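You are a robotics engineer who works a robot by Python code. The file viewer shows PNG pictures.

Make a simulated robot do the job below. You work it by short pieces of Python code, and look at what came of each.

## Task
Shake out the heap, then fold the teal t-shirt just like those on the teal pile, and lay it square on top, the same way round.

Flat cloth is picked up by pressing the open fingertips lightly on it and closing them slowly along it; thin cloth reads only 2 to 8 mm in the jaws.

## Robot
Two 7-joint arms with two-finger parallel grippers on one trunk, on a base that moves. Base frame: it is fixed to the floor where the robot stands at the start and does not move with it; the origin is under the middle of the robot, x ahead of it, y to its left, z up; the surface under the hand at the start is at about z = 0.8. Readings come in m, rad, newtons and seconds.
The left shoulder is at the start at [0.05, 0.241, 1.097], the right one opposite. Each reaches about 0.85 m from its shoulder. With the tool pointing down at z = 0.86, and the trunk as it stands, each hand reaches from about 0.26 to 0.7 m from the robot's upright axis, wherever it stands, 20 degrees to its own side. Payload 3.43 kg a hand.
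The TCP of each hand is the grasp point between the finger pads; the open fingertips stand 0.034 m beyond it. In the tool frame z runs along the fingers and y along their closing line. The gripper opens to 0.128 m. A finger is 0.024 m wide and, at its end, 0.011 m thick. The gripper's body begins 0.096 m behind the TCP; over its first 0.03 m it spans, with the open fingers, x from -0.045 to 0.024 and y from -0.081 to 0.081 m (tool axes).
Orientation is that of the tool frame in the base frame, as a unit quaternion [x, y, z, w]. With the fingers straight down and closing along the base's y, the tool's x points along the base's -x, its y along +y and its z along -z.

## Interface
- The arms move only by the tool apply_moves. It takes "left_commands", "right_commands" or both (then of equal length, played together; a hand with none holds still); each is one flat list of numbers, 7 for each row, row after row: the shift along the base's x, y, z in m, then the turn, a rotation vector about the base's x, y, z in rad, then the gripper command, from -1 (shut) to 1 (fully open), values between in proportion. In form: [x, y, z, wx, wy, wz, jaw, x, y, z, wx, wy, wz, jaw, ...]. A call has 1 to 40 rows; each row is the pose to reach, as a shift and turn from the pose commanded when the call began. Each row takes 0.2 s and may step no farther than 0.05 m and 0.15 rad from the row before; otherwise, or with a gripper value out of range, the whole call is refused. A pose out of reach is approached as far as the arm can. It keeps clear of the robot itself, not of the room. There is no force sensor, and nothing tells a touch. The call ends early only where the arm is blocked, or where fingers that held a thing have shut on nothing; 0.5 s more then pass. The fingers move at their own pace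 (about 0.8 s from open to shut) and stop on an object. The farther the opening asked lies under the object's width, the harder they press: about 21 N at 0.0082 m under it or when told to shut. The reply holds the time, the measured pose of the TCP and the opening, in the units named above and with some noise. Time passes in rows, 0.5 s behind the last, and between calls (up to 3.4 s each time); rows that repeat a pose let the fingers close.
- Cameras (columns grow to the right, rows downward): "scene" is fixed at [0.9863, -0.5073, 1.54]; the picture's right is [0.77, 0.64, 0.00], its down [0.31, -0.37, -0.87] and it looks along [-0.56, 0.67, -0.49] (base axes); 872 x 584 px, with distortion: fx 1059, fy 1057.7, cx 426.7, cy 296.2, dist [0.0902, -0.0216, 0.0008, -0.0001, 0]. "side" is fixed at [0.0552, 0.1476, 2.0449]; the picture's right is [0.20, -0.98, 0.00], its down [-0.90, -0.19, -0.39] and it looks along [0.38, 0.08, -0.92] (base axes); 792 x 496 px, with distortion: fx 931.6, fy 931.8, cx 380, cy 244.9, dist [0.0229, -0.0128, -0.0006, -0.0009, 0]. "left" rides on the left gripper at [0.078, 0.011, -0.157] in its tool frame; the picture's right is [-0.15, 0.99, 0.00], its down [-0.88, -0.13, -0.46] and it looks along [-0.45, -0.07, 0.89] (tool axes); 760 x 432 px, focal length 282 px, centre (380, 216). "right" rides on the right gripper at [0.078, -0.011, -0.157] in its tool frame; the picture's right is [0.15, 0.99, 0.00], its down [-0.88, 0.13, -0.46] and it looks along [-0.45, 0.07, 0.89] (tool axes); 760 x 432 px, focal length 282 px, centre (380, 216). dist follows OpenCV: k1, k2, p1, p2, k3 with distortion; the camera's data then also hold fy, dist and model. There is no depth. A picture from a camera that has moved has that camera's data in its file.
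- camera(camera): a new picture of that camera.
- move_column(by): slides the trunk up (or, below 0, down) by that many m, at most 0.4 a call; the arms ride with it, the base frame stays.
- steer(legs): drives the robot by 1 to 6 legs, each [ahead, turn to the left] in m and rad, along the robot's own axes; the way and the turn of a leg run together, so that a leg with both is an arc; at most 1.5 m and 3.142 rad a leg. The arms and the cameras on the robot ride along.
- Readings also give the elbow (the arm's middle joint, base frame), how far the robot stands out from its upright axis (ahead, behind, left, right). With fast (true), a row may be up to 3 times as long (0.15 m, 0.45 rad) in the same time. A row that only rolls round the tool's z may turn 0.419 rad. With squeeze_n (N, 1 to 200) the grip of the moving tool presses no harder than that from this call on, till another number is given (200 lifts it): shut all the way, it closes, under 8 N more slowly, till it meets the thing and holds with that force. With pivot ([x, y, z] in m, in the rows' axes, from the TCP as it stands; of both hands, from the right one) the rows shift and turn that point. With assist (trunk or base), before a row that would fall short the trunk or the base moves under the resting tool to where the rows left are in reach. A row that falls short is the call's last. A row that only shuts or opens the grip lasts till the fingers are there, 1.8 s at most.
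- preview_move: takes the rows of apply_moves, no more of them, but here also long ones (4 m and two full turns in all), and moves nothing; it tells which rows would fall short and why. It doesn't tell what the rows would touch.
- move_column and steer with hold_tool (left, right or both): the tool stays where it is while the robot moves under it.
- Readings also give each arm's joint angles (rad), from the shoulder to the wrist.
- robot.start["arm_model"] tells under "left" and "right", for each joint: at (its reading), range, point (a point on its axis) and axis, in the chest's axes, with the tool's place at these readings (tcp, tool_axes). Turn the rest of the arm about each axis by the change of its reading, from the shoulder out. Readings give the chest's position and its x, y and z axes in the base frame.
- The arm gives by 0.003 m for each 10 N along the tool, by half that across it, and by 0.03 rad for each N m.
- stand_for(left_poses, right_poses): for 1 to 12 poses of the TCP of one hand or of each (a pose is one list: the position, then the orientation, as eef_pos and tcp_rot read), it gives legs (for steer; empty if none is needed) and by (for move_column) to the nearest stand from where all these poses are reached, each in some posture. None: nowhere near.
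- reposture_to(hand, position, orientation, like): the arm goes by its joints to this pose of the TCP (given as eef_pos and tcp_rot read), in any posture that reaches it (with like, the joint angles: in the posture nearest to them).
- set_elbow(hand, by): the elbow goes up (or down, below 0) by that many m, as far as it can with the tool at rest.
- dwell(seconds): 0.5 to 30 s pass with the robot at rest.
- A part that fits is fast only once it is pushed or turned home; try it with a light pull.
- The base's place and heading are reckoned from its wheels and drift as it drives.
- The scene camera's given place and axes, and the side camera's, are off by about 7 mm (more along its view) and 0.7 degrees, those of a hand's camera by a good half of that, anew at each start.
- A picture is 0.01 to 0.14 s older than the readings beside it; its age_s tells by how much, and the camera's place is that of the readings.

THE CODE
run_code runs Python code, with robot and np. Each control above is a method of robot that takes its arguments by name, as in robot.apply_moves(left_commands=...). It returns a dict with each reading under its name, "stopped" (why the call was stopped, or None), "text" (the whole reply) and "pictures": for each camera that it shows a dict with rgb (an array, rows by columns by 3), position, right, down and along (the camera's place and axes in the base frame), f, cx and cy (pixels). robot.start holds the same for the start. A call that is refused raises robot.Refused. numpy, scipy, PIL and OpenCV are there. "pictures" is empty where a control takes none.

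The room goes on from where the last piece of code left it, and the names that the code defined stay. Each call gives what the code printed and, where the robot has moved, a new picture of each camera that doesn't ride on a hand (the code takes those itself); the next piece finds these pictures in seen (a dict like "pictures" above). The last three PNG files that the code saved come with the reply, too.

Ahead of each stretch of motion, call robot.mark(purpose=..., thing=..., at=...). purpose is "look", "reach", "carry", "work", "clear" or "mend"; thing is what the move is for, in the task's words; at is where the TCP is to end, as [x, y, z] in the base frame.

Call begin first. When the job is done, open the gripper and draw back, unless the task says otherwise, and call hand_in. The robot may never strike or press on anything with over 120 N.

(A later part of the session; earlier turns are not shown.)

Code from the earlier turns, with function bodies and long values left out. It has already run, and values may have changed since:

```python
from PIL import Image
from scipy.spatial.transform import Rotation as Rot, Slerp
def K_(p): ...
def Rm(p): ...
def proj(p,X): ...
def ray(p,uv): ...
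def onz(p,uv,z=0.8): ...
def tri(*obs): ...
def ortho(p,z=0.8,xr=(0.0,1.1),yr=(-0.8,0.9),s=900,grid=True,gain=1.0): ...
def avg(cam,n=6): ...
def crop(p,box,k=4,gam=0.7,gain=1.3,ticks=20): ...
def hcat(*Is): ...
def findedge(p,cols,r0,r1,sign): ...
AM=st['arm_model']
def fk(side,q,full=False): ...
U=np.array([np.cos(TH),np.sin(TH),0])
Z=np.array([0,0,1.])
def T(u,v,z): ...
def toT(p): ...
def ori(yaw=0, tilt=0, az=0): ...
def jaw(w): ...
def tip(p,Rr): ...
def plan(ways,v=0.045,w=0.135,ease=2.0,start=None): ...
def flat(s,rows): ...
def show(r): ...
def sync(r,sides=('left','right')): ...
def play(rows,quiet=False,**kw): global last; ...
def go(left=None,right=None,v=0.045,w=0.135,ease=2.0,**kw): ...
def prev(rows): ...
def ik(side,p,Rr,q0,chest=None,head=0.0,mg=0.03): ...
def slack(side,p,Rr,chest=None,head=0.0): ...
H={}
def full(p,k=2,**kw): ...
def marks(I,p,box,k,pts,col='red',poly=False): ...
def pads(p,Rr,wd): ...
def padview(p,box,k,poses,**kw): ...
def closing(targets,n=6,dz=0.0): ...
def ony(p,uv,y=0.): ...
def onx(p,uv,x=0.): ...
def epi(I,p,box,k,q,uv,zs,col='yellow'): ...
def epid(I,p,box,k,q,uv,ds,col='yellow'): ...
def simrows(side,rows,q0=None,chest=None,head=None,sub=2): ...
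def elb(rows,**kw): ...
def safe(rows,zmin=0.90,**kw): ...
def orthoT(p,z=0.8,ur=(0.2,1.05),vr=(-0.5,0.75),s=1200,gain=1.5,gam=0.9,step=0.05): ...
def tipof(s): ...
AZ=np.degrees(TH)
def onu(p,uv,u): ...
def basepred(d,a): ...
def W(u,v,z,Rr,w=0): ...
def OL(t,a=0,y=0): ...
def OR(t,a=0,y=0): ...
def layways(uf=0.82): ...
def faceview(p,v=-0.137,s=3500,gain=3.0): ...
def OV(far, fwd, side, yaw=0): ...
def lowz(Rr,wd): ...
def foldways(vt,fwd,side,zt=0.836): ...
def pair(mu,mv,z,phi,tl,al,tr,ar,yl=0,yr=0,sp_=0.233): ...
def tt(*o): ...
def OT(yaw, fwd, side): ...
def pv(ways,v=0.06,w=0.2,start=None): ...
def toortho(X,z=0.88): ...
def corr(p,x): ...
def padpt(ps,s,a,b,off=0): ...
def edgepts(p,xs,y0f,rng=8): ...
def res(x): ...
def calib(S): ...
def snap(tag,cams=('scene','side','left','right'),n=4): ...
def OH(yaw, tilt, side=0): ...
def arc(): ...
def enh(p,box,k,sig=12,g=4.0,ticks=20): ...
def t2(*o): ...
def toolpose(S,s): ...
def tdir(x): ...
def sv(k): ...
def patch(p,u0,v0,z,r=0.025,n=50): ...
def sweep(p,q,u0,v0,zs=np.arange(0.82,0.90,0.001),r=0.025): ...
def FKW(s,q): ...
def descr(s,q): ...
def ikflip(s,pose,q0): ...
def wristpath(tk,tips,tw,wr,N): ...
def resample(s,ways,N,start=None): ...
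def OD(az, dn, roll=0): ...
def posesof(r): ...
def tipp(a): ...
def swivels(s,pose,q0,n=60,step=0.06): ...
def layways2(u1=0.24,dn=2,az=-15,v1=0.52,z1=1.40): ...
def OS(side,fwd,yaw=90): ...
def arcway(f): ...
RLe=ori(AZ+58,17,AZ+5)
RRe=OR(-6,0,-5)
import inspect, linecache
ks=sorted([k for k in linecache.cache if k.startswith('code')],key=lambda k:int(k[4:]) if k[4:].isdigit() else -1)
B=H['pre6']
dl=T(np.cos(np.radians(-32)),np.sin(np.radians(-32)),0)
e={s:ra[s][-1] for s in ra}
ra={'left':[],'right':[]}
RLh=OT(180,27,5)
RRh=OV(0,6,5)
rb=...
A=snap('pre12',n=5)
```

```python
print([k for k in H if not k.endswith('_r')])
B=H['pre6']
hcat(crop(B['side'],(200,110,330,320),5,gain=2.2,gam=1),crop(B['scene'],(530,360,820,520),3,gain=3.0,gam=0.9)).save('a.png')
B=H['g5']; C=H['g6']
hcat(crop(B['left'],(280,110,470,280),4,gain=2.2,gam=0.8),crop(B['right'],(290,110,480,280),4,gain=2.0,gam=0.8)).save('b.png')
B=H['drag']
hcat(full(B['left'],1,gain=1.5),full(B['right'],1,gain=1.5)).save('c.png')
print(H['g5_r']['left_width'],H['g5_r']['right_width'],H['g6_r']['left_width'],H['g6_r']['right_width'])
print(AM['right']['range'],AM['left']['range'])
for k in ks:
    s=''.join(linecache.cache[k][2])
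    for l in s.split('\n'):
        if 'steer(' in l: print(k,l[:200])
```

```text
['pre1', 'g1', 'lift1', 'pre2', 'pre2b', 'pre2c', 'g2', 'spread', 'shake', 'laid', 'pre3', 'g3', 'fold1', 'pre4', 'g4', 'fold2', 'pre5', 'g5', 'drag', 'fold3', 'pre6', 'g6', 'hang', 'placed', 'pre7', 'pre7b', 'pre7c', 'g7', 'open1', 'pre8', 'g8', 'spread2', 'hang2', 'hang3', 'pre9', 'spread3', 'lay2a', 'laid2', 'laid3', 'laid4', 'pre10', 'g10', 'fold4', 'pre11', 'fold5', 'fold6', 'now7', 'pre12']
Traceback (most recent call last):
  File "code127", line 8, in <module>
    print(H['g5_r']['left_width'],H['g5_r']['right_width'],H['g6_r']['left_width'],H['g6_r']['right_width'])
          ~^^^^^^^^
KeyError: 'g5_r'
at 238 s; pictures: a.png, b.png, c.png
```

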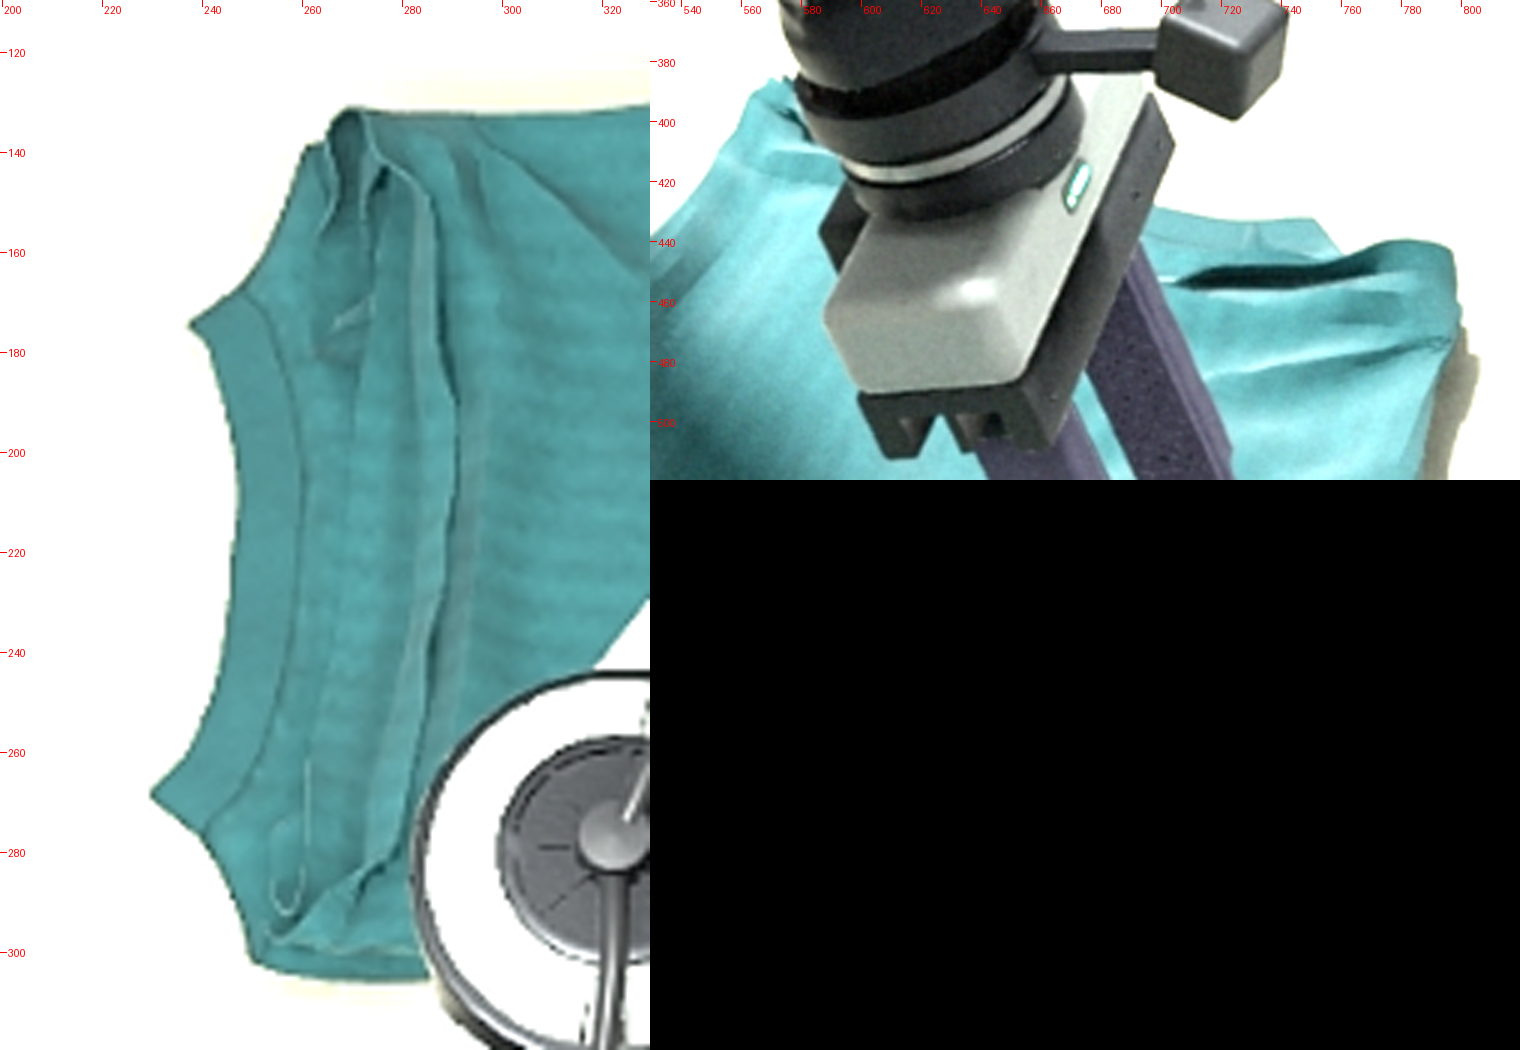

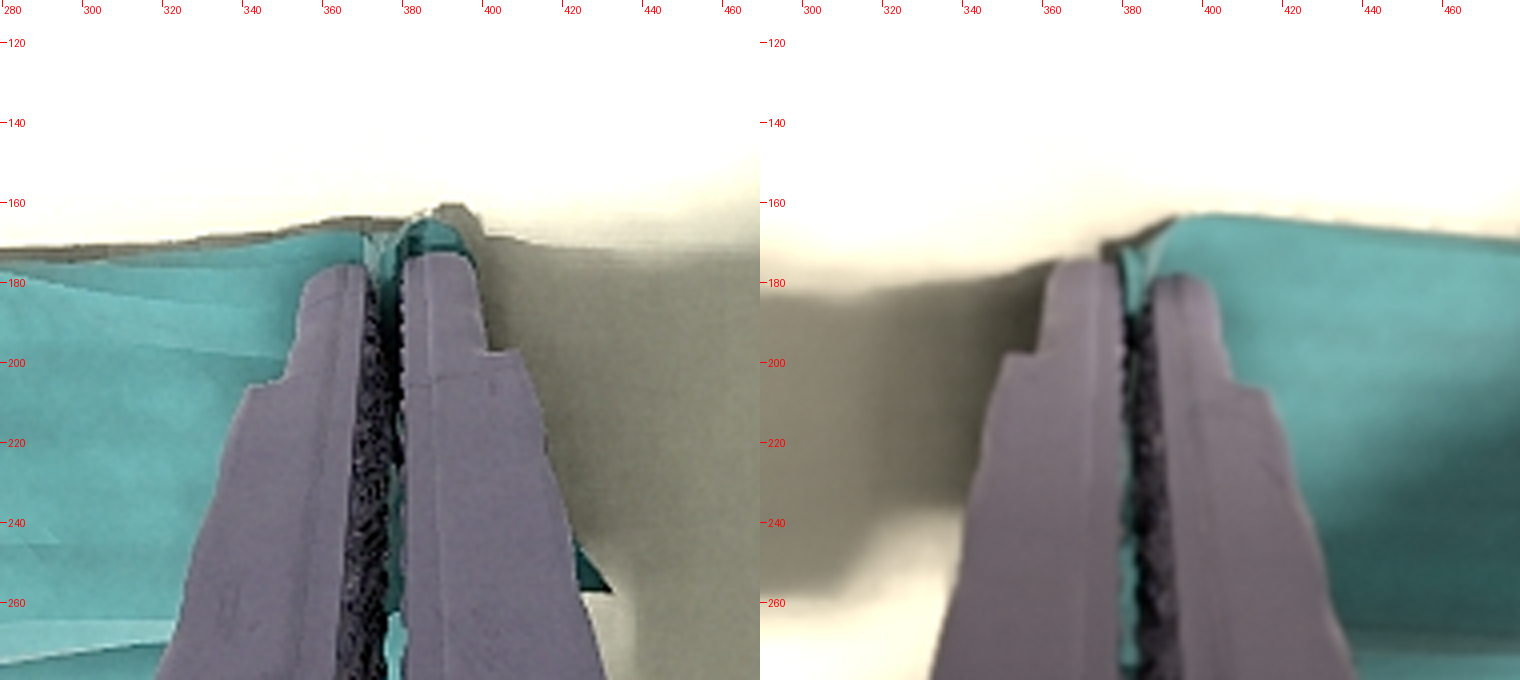

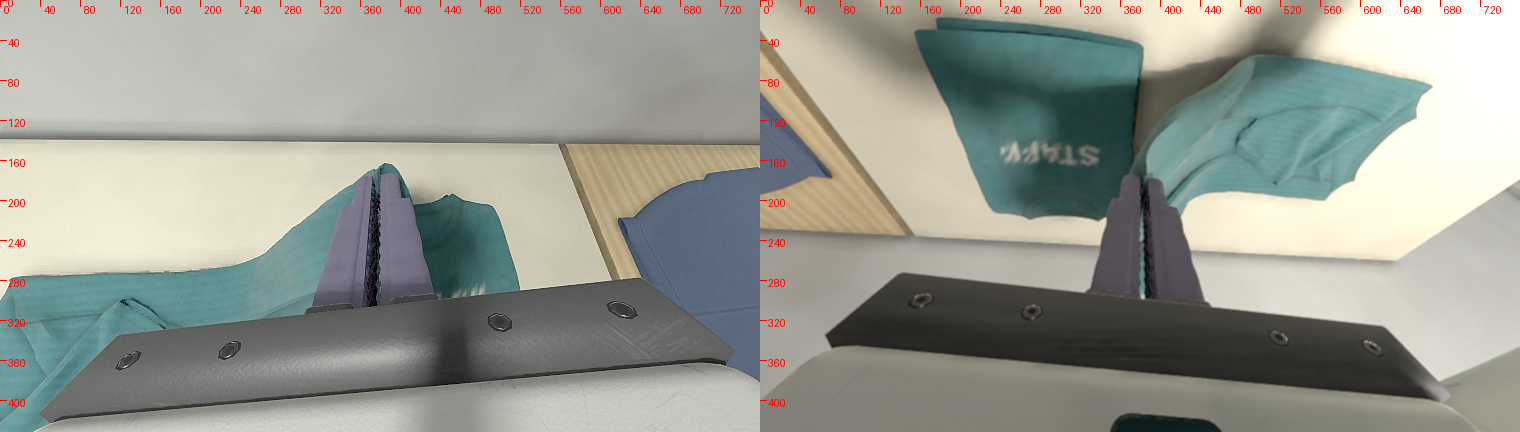

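```python
print(AM['right']['range'],AM['left']['range'])
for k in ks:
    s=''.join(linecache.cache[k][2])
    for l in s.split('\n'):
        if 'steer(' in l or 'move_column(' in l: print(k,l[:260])
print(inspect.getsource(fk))
for s in ('left','right'):
    print(s,{k:np.round(v,3).tolist() for k,v in AM[s].items() if k in('point','axis','at','tcp')})
full(robot.start['pictures']['scene'],2,gain=1.8).save('a.png')
full(A['side'],2,gain=1.6).save('b.png')
```

```text
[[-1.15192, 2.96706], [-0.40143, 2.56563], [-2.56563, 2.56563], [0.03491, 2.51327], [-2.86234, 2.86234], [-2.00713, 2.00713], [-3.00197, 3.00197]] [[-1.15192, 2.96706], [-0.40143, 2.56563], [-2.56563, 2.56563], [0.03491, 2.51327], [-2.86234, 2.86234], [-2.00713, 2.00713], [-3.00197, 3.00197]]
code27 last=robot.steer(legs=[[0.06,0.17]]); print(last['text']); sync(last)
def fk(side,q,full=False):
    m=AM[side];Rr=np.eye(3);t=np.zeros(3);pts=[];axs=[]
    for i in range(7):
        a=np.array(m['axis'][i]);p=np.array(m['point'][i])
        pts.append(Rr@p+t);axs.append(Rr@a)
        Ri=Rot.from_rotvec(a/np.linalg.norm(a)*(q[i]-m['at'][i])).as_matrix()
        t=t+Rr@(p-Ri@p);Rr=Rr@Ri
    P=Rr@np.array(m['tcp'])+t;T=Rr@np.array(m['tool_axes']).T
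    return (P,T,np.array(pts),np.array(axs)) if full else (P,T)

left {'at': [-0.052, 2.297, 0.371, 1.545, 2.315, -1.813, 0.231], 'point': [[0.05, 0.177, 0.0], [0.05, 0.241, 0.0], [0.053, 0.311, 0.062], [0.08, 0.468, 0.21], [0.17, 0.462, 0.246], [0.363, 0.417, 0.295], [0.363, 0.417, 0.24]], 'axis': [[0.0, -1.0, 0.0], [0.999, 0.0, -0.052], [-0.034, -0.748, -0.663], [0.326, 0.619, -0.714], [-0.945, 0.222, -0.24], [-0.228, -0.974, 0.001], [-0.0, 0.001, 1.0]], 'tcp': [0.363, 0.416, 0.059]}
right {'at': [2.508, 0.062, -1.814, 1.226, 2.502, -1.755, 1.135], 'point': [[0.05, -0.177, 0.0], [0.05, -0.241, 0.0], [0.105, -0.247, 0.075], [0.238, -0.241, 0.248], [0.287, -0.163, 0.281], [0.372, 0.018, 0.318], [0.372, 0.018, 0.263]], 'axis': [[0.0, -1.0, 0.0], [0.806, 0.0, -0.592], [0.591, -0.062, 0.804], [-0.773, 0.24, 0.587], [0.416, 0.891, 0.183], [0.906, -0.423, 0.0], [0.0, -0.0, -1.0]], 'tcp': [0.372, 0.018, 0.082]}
at 238 s; pictures: a.png, b.png
```

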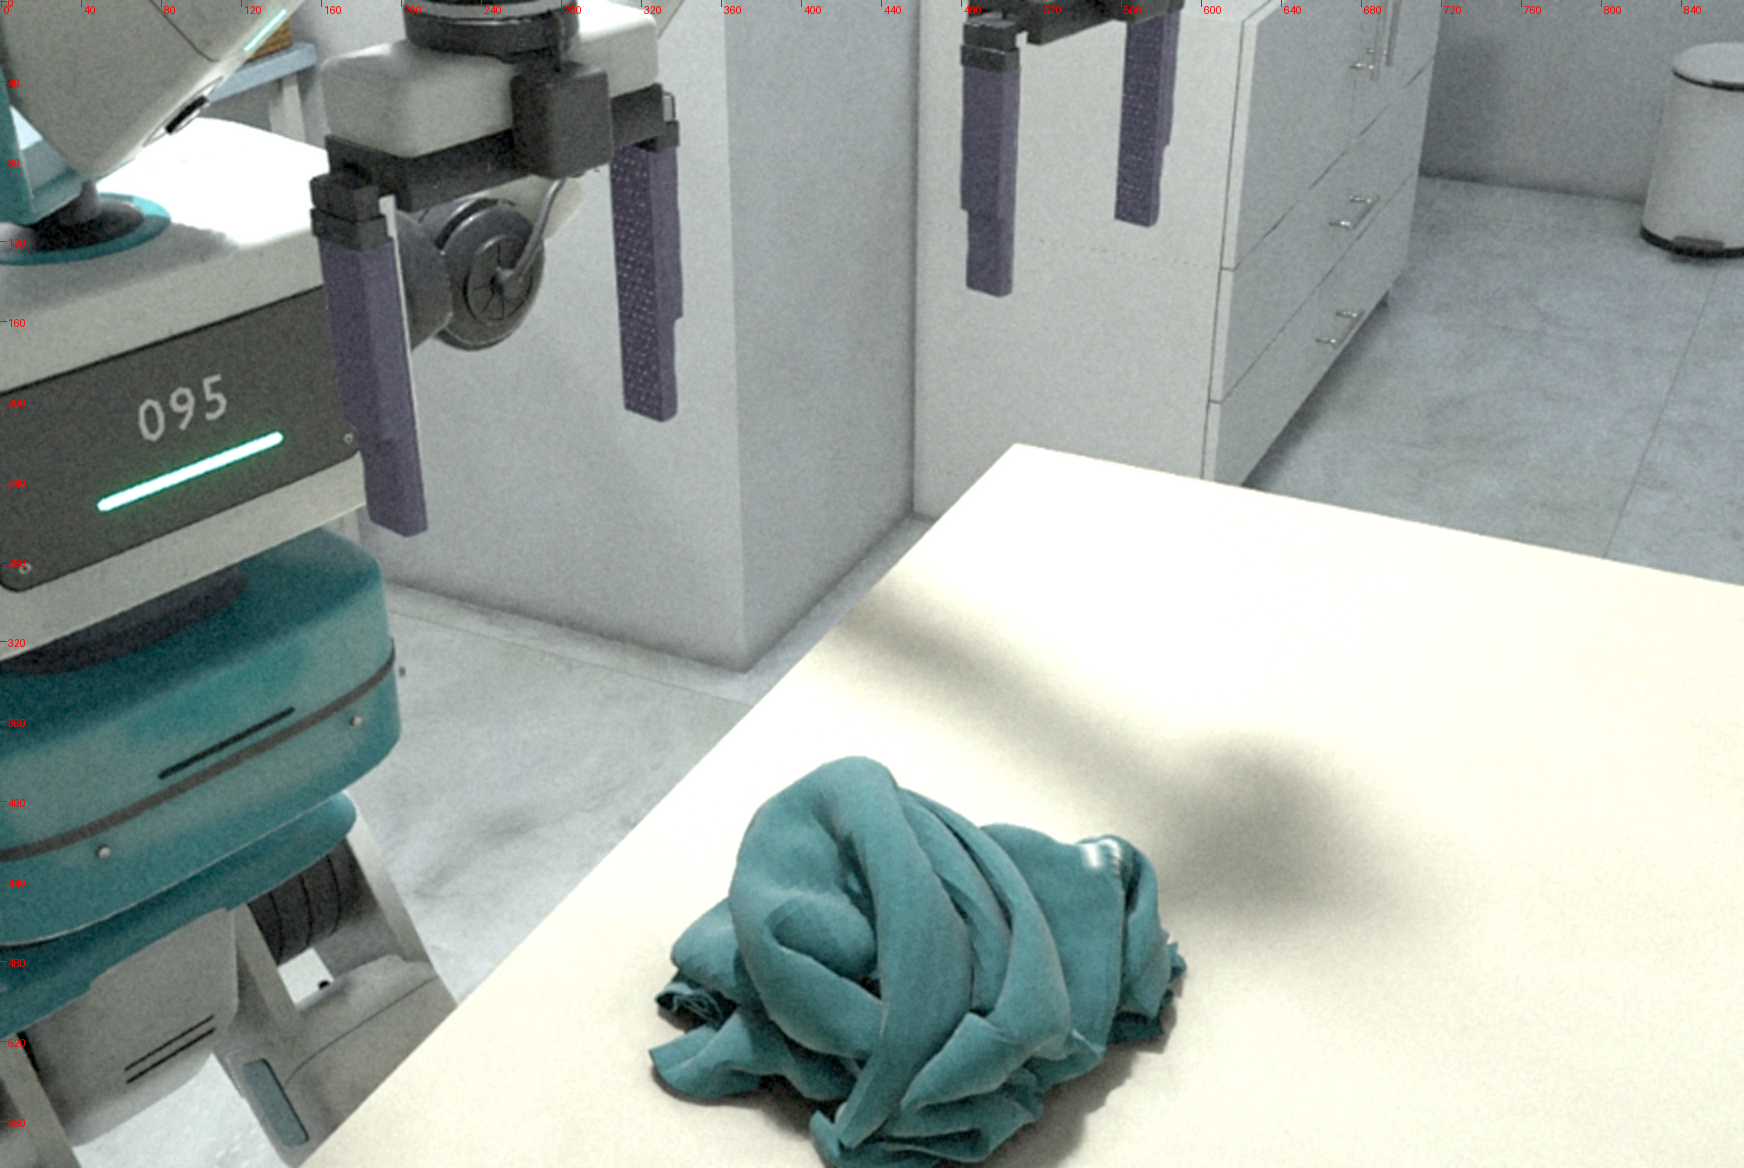

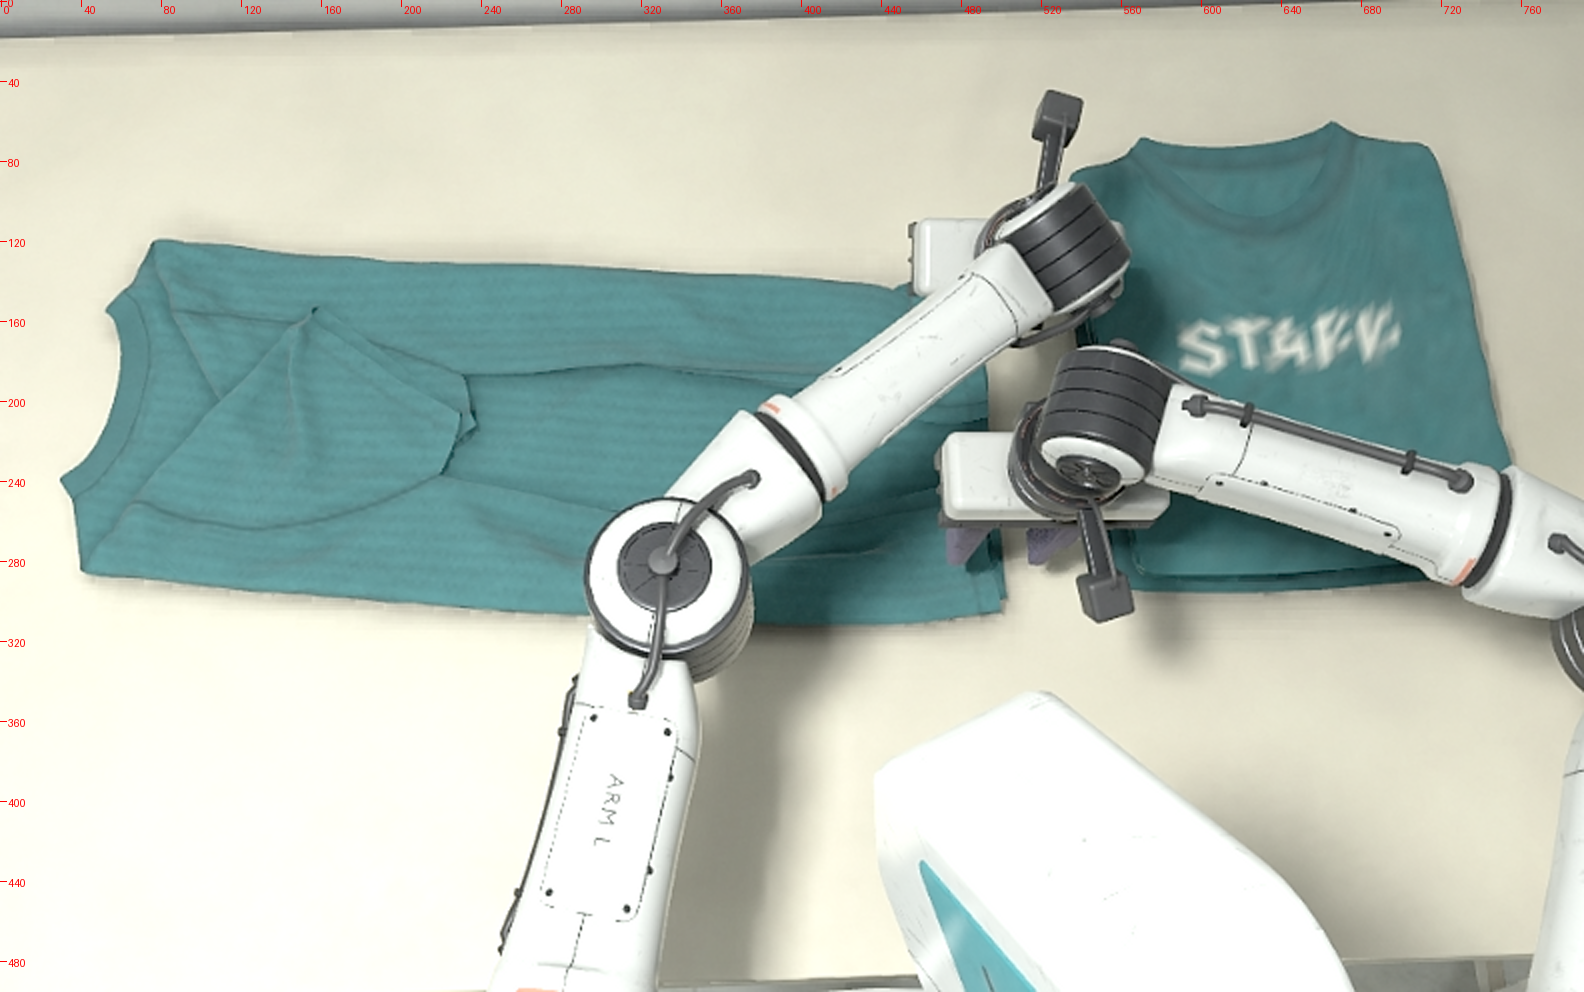

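```python
from scipy.optimize import least_squares
S0=calib({'scene':dict(robot.start['pictures']['scene'])})['scene']
def symm(p,a,b,x0=(0.13,0.1,0.78)):
    f=lambda x:np.r_[proj(p,np.array([x[0],-x[1],x[2]]))-a,proj(p,np.array([x[0],x[1],x[2]]))-b]
    r=least_squares(f,x0); return np.round(r.x,3),np.round(r.fun,1)
print('start chest',robot.start['chest position'])
print('hip screws',symm(S0,(52,426),(178,360)))
print('chest screws bottom',symm(S0,(12,285),(174,219),(0.15,0.1,1.0)))
crop(S0,(0,150,280,584),3,gain=2.2).save('a.png')
crop(H['now7']['right'],(560,100,760,432),4,gain=1.6).save('b.png')
crop(A['scene'],(0,150,280,584),3,gain=2.2).save('c.png')
```

```text
start chest [0.0, -0.0, 1.0971]
hip screws (array([0.132, 0.079, 0.888]), array([ 0. ,  0.1, -0. , -0.1]))
chest screws bottom (array([0.141, 0.092, 1.06 ]), array([ 0. ,  0.1, -0. , -0.1]))
at 238 s; pictures: a.png, b.png, c.png
```

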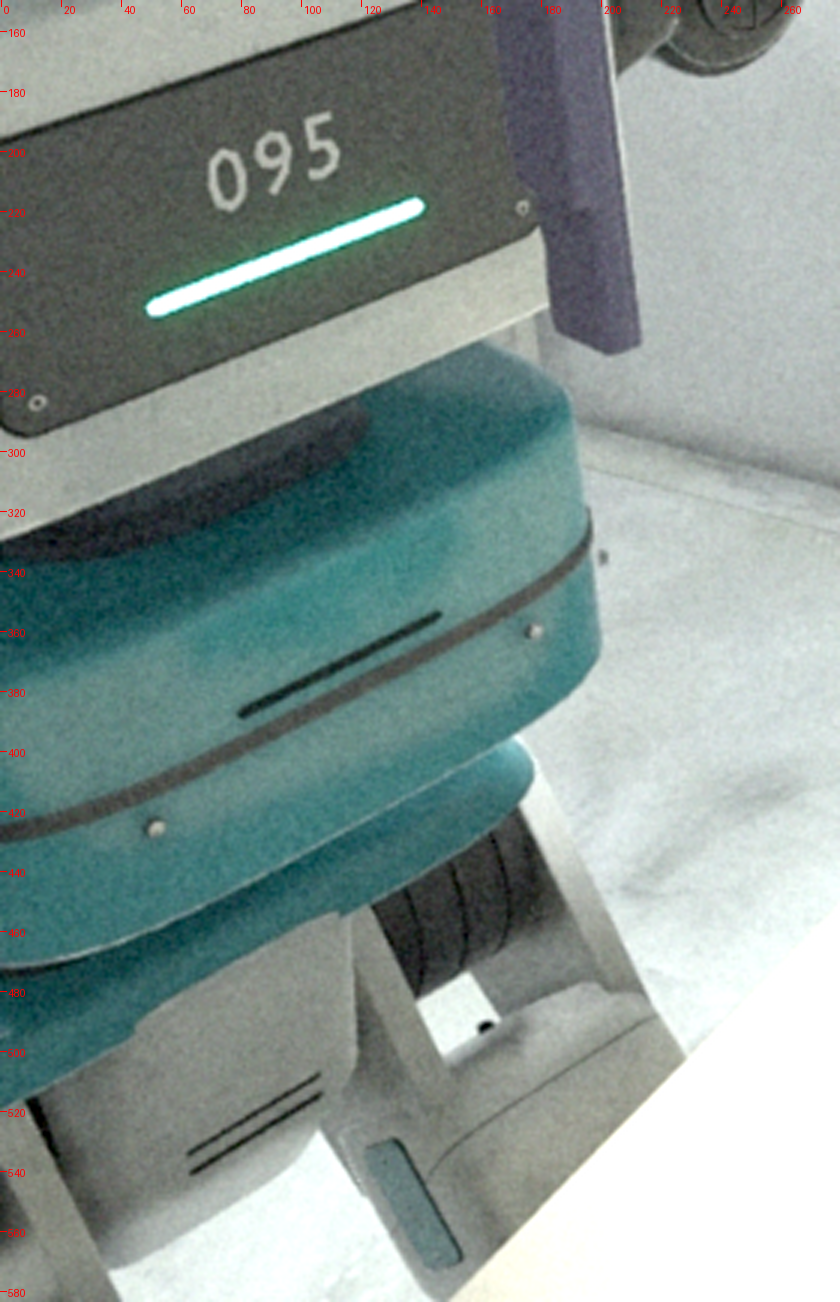

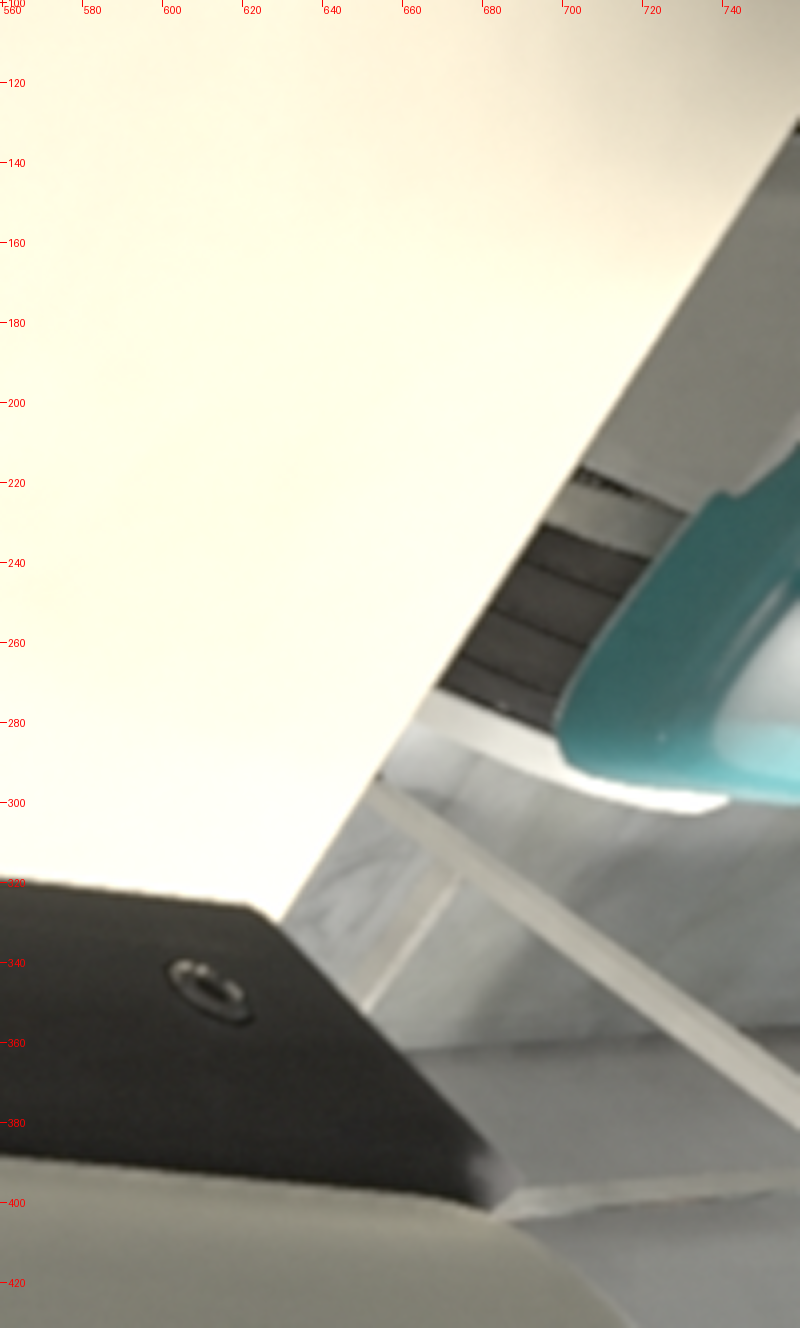

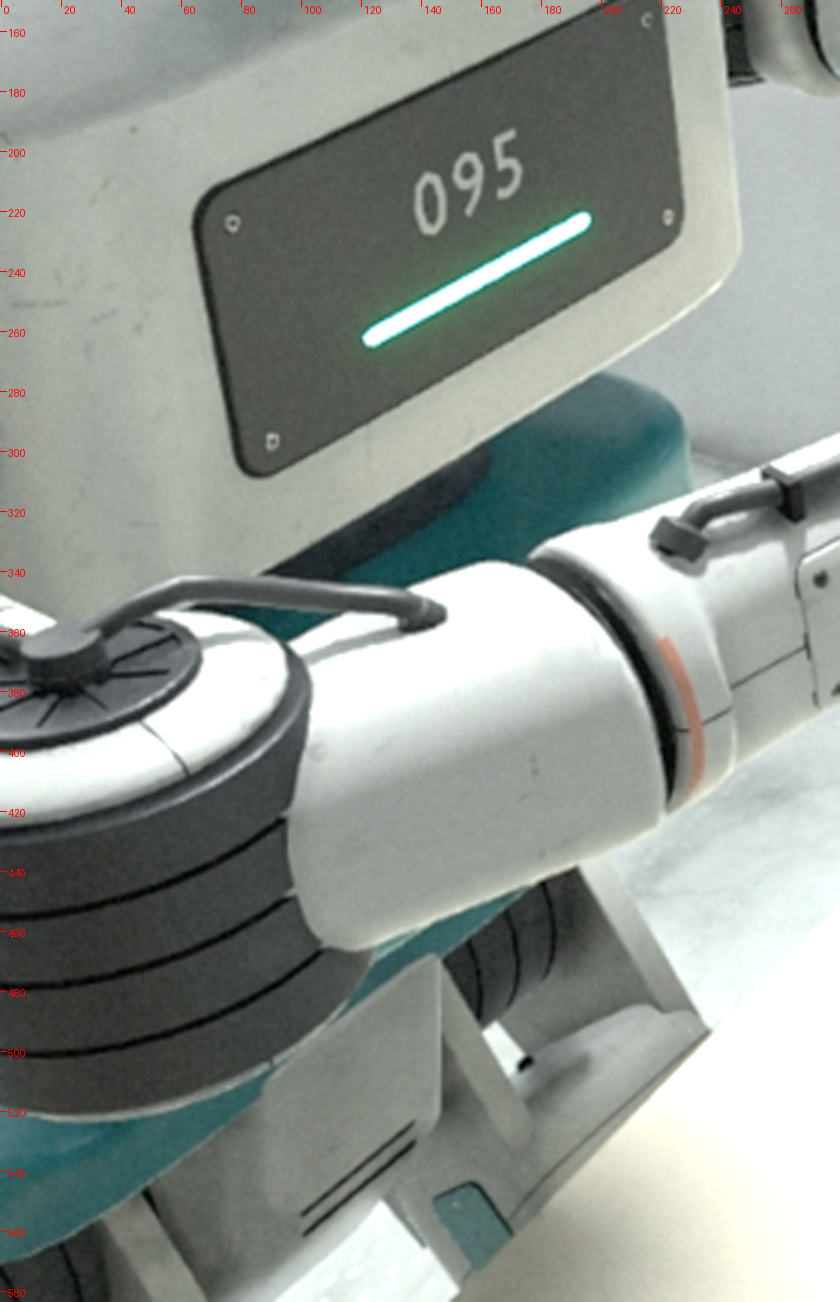

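```python
def ony(p,uv,y):
    a=onz(p,uv,0.8); o=np.array(p['position']); d=a-o; return np.round(o+d*(y-o[1])/d[1],3)
for y in (0.11,0.13,0.15):
    print(y,[ony(S0,uv,y).tolist() for uv in [(177,402),(200,447),(215,480),(229,500),(178,408),(200,365)]])
# inner plates (symmetric pair): front edges
for y in (0.03,0.04,0.05,0.06):
    print('inner',y,[ony(S0,uv,y).tolist() for uv in [(124,452),(150,502)]],[ony(S0,uv,-y).tolist() for uv in [(14,530),(40,584)]])
print(robot.start['stands out'])
# table thickness seen?
print([k for k in H if not k.endswith('_r')])
```

```text
0.11 [[0.073, 0.11, 0.786], [0.108, 0.11, 0.735], [0.13, 0.11, 0.695], [0.153, 0.11, 0.676], [0.073, 0.11, 0.777], [0.128, 0.11, 0.863]]
0.13 [[0.044, 0.13, 0.762], [0.079, 0.13, 0.709], [0.102, 0.13, 0.668], [0.126, 0.13, 0.648], [0.044, 0.13, 0.753], [0.101, 0.13, 0.841]]
0.15 [[0.014, 0.15, 0.737], [0.051, 0.15, 0.683], [0.074, 0.15, 0.64], [0.099, 0.15, 0.62], [0.014, 0.15, 0.728], [0.073, 0.15, 0.819]]
inner 0.03 [[0.072, 0.03, 0.758], [0.109, 0.03, 0.703]] [[-0.123, -0.03, 0.569], [-0.085, -0.03, 0.497]]
inner 0.04 [[0.055, 0.04, 0.743], [0.093, 0.04, 0.687]] [[-0.1, -0.04, 0.59], [-0.063, -0.04, 0.519]]
inner 0.05 [[0.038, 0.05, 0.729], [0.077, 0.05, 0.671]] [[-0.077, -0.05, 0.61], [-0.04, -0.05, 0.541]]
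inner 0.06 [[0.021, 0.06, 0.714], [0.06, 0.06, 0.656]] [[-0.053, -0.06, 0.63], [-0.018, -0.06, 0.562]]
[0.42, 0.28, 0.54, 0.31]
['pre1', 'g1', 'lift1', 'pre2', 'pre2b', 'pre2c', 'g2', 'spread', 'shake', 'laid', 'pre3', 'g3', 'fold1', 'pre4', 'g4', 'fold2', 'pre5', 'g5', 'drag', 'fold3', 'pre6', 'g6', 'hang', 'placed', 'pre7', 'pre7b', 'pre7c', 'g7', 'open1', 'pre8', 'g8', 'spread2', 'hang2', 'hang3', 'pre9', 'spread3', 'lay2a', 'laid2', 'laid3', 'laid4', 'pre10', 'g10', 'fold4', 'pre11', 'fold5', 'fold6', 'now7', 'pre12']
at 238 s; pictures: none, as the robot has not moved
```

```python
def inrobot(p,r):
    x,y,h=r['robot x, y, heading']; ch=np.array(r['chest position']); Rh=Rot.from_euler('z',-h); q=dict(p)
    q['position']=Rh.apply(np.array(p['position'])-np.array([ch[0],ch[1],0]))
    for k in('right','down','along'): q[k]=Rh.apply(np.array(p[k]))
    return q
P1=inrobot(A['scene'],H['pre12_r']); P7=inrobot(H['now7']['right'],H['now7_r'])
for a,b in [((174,219),(222,222)),((12,285),(90,297)),((128,531),(151,544)),((118,454),(144,468)),((194,477),(217,485)),((106,507),(138,523)),((139,482),(161,492)),((216,484),(233,487))]:
    X,e=tri((S0,a),(P1,b)); print(a,np.round(X,3),e)
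# table apron? look at the wrist pictures that see the table's front
Is=[]
for k in ('open1','hang2','hang3','spread','shake','lay2a'):
    Is.append(hcat(full(H[k]['left'],1,gain=1.5),full(H[k]['right'],1,gain=1.5)))
O=Image.new('RGB',(1520,432*3)); O2=O.copy()
for i in range(3): O.paste(Is[i],(0,432*i)); O2.paste(Is[i+3],(0,432*i))
O.save('a.png'); O2.save('b.png')
```

```text
(174, 219) [0.144 0.09  1.061] [0.4, 0.4]
(12, 285) [ 0.147 -0.094  1.063] [0.1, 0.1]
(128, 531) [-0.017  0.069  0.56 ] [1.2, 1.2]
(118, 454) [-0.004  0.066  0.696] [0.0, 0.0]
(194, 477) [0.04  0.142 0.632] [0.5, 0.5]
(106, 507) [0.016 0.026 0.646] [0.2, 0.2]
(139, 482) [-0.01   0.092  0.632] [1.5, 1.5]
(216, 484) [0.028 0.185 0.589] [1.3, 1.3]
at 238 s; pictures: a.png, b.png
```

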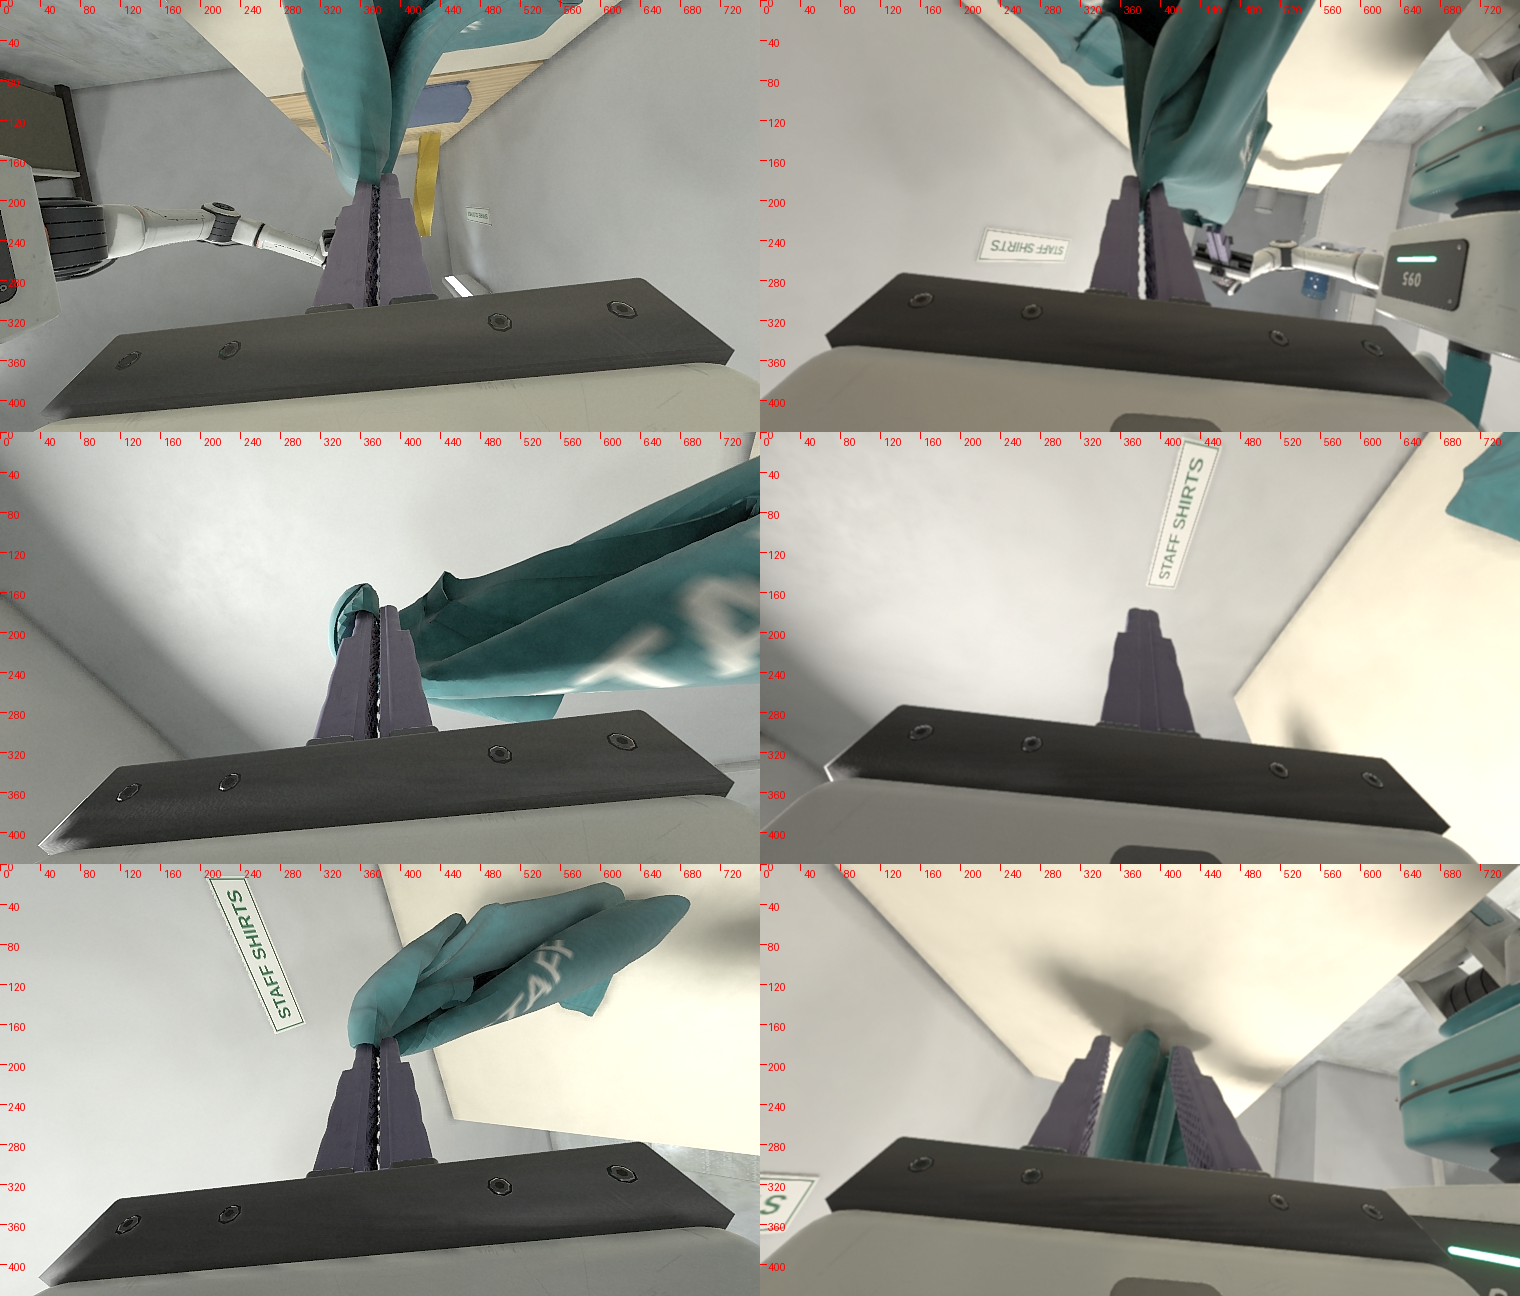

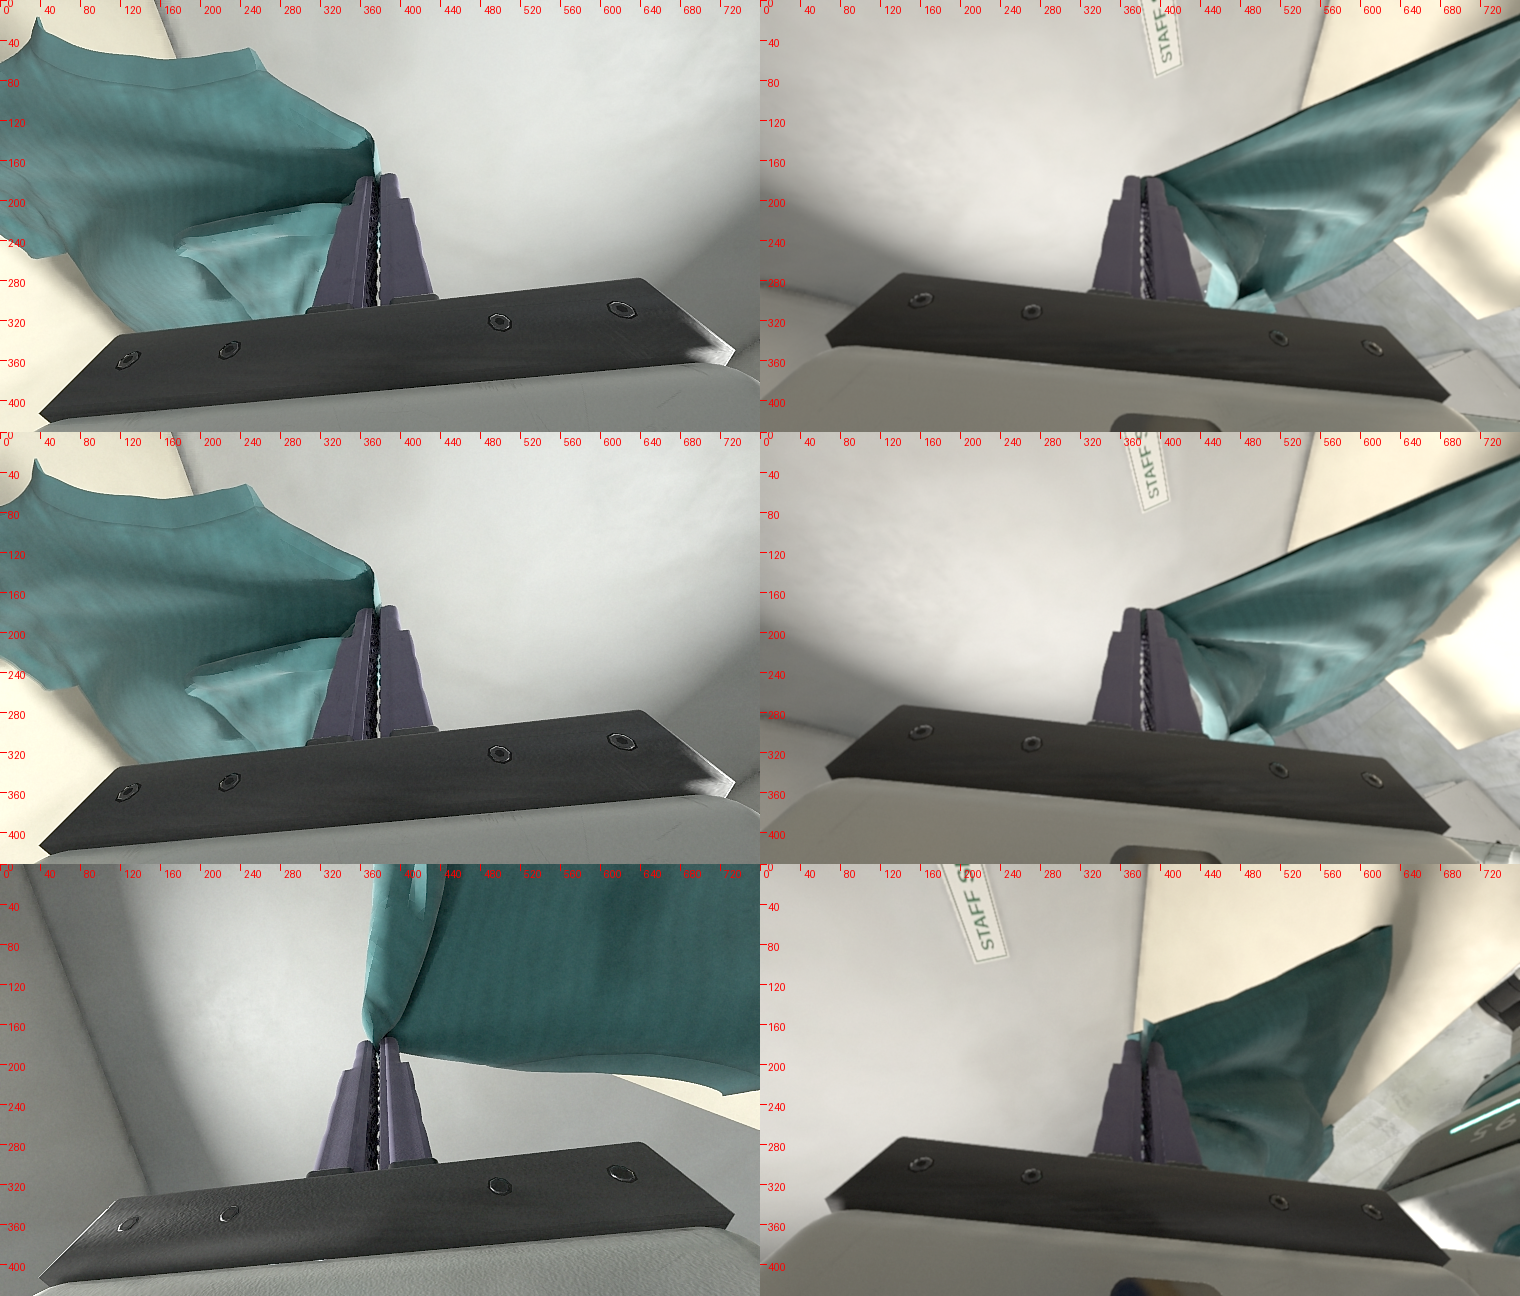

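```python
B=H['pre5']
hcat(orthoT(B['left'],0.808,(0.68,0.84),(-0.12,0.04),4000,gain=1.4,step=0.02),orthoT(B['right'],0.808,(0.46,0.62),(-0.12,0.04),4000,gain=1.3,step=0.02)).save('a.png')
zl_,zr_=0.7995-lowz(RLh,0.043),0.7997-lowz(RRh,0.043)
gL=W(0.756,-0.0525,zl_,RLh,0.043); gR=W(0.537,-0.0485,zr_,RRh,0.043)
hcat(padview(A['left'],(300,130,450,250),5,[gL],gain=1.6),padview(A['right'],(310,110,460,230),5,[gR],gain=1.6)).save('b.png')
hcat(orthoT(A['left'],0.808,(0.68,0.84),(-0.12,0.04),4000,gain=1.4,step=0.02),orthoT(A['right'],0.808,(0.46,0.62),(-0.12,0.04),4000,gain=1.3,step=0.02)).save('c.png')
```

```text
at 238 s; pictures: a.png, b.png, c.png
```

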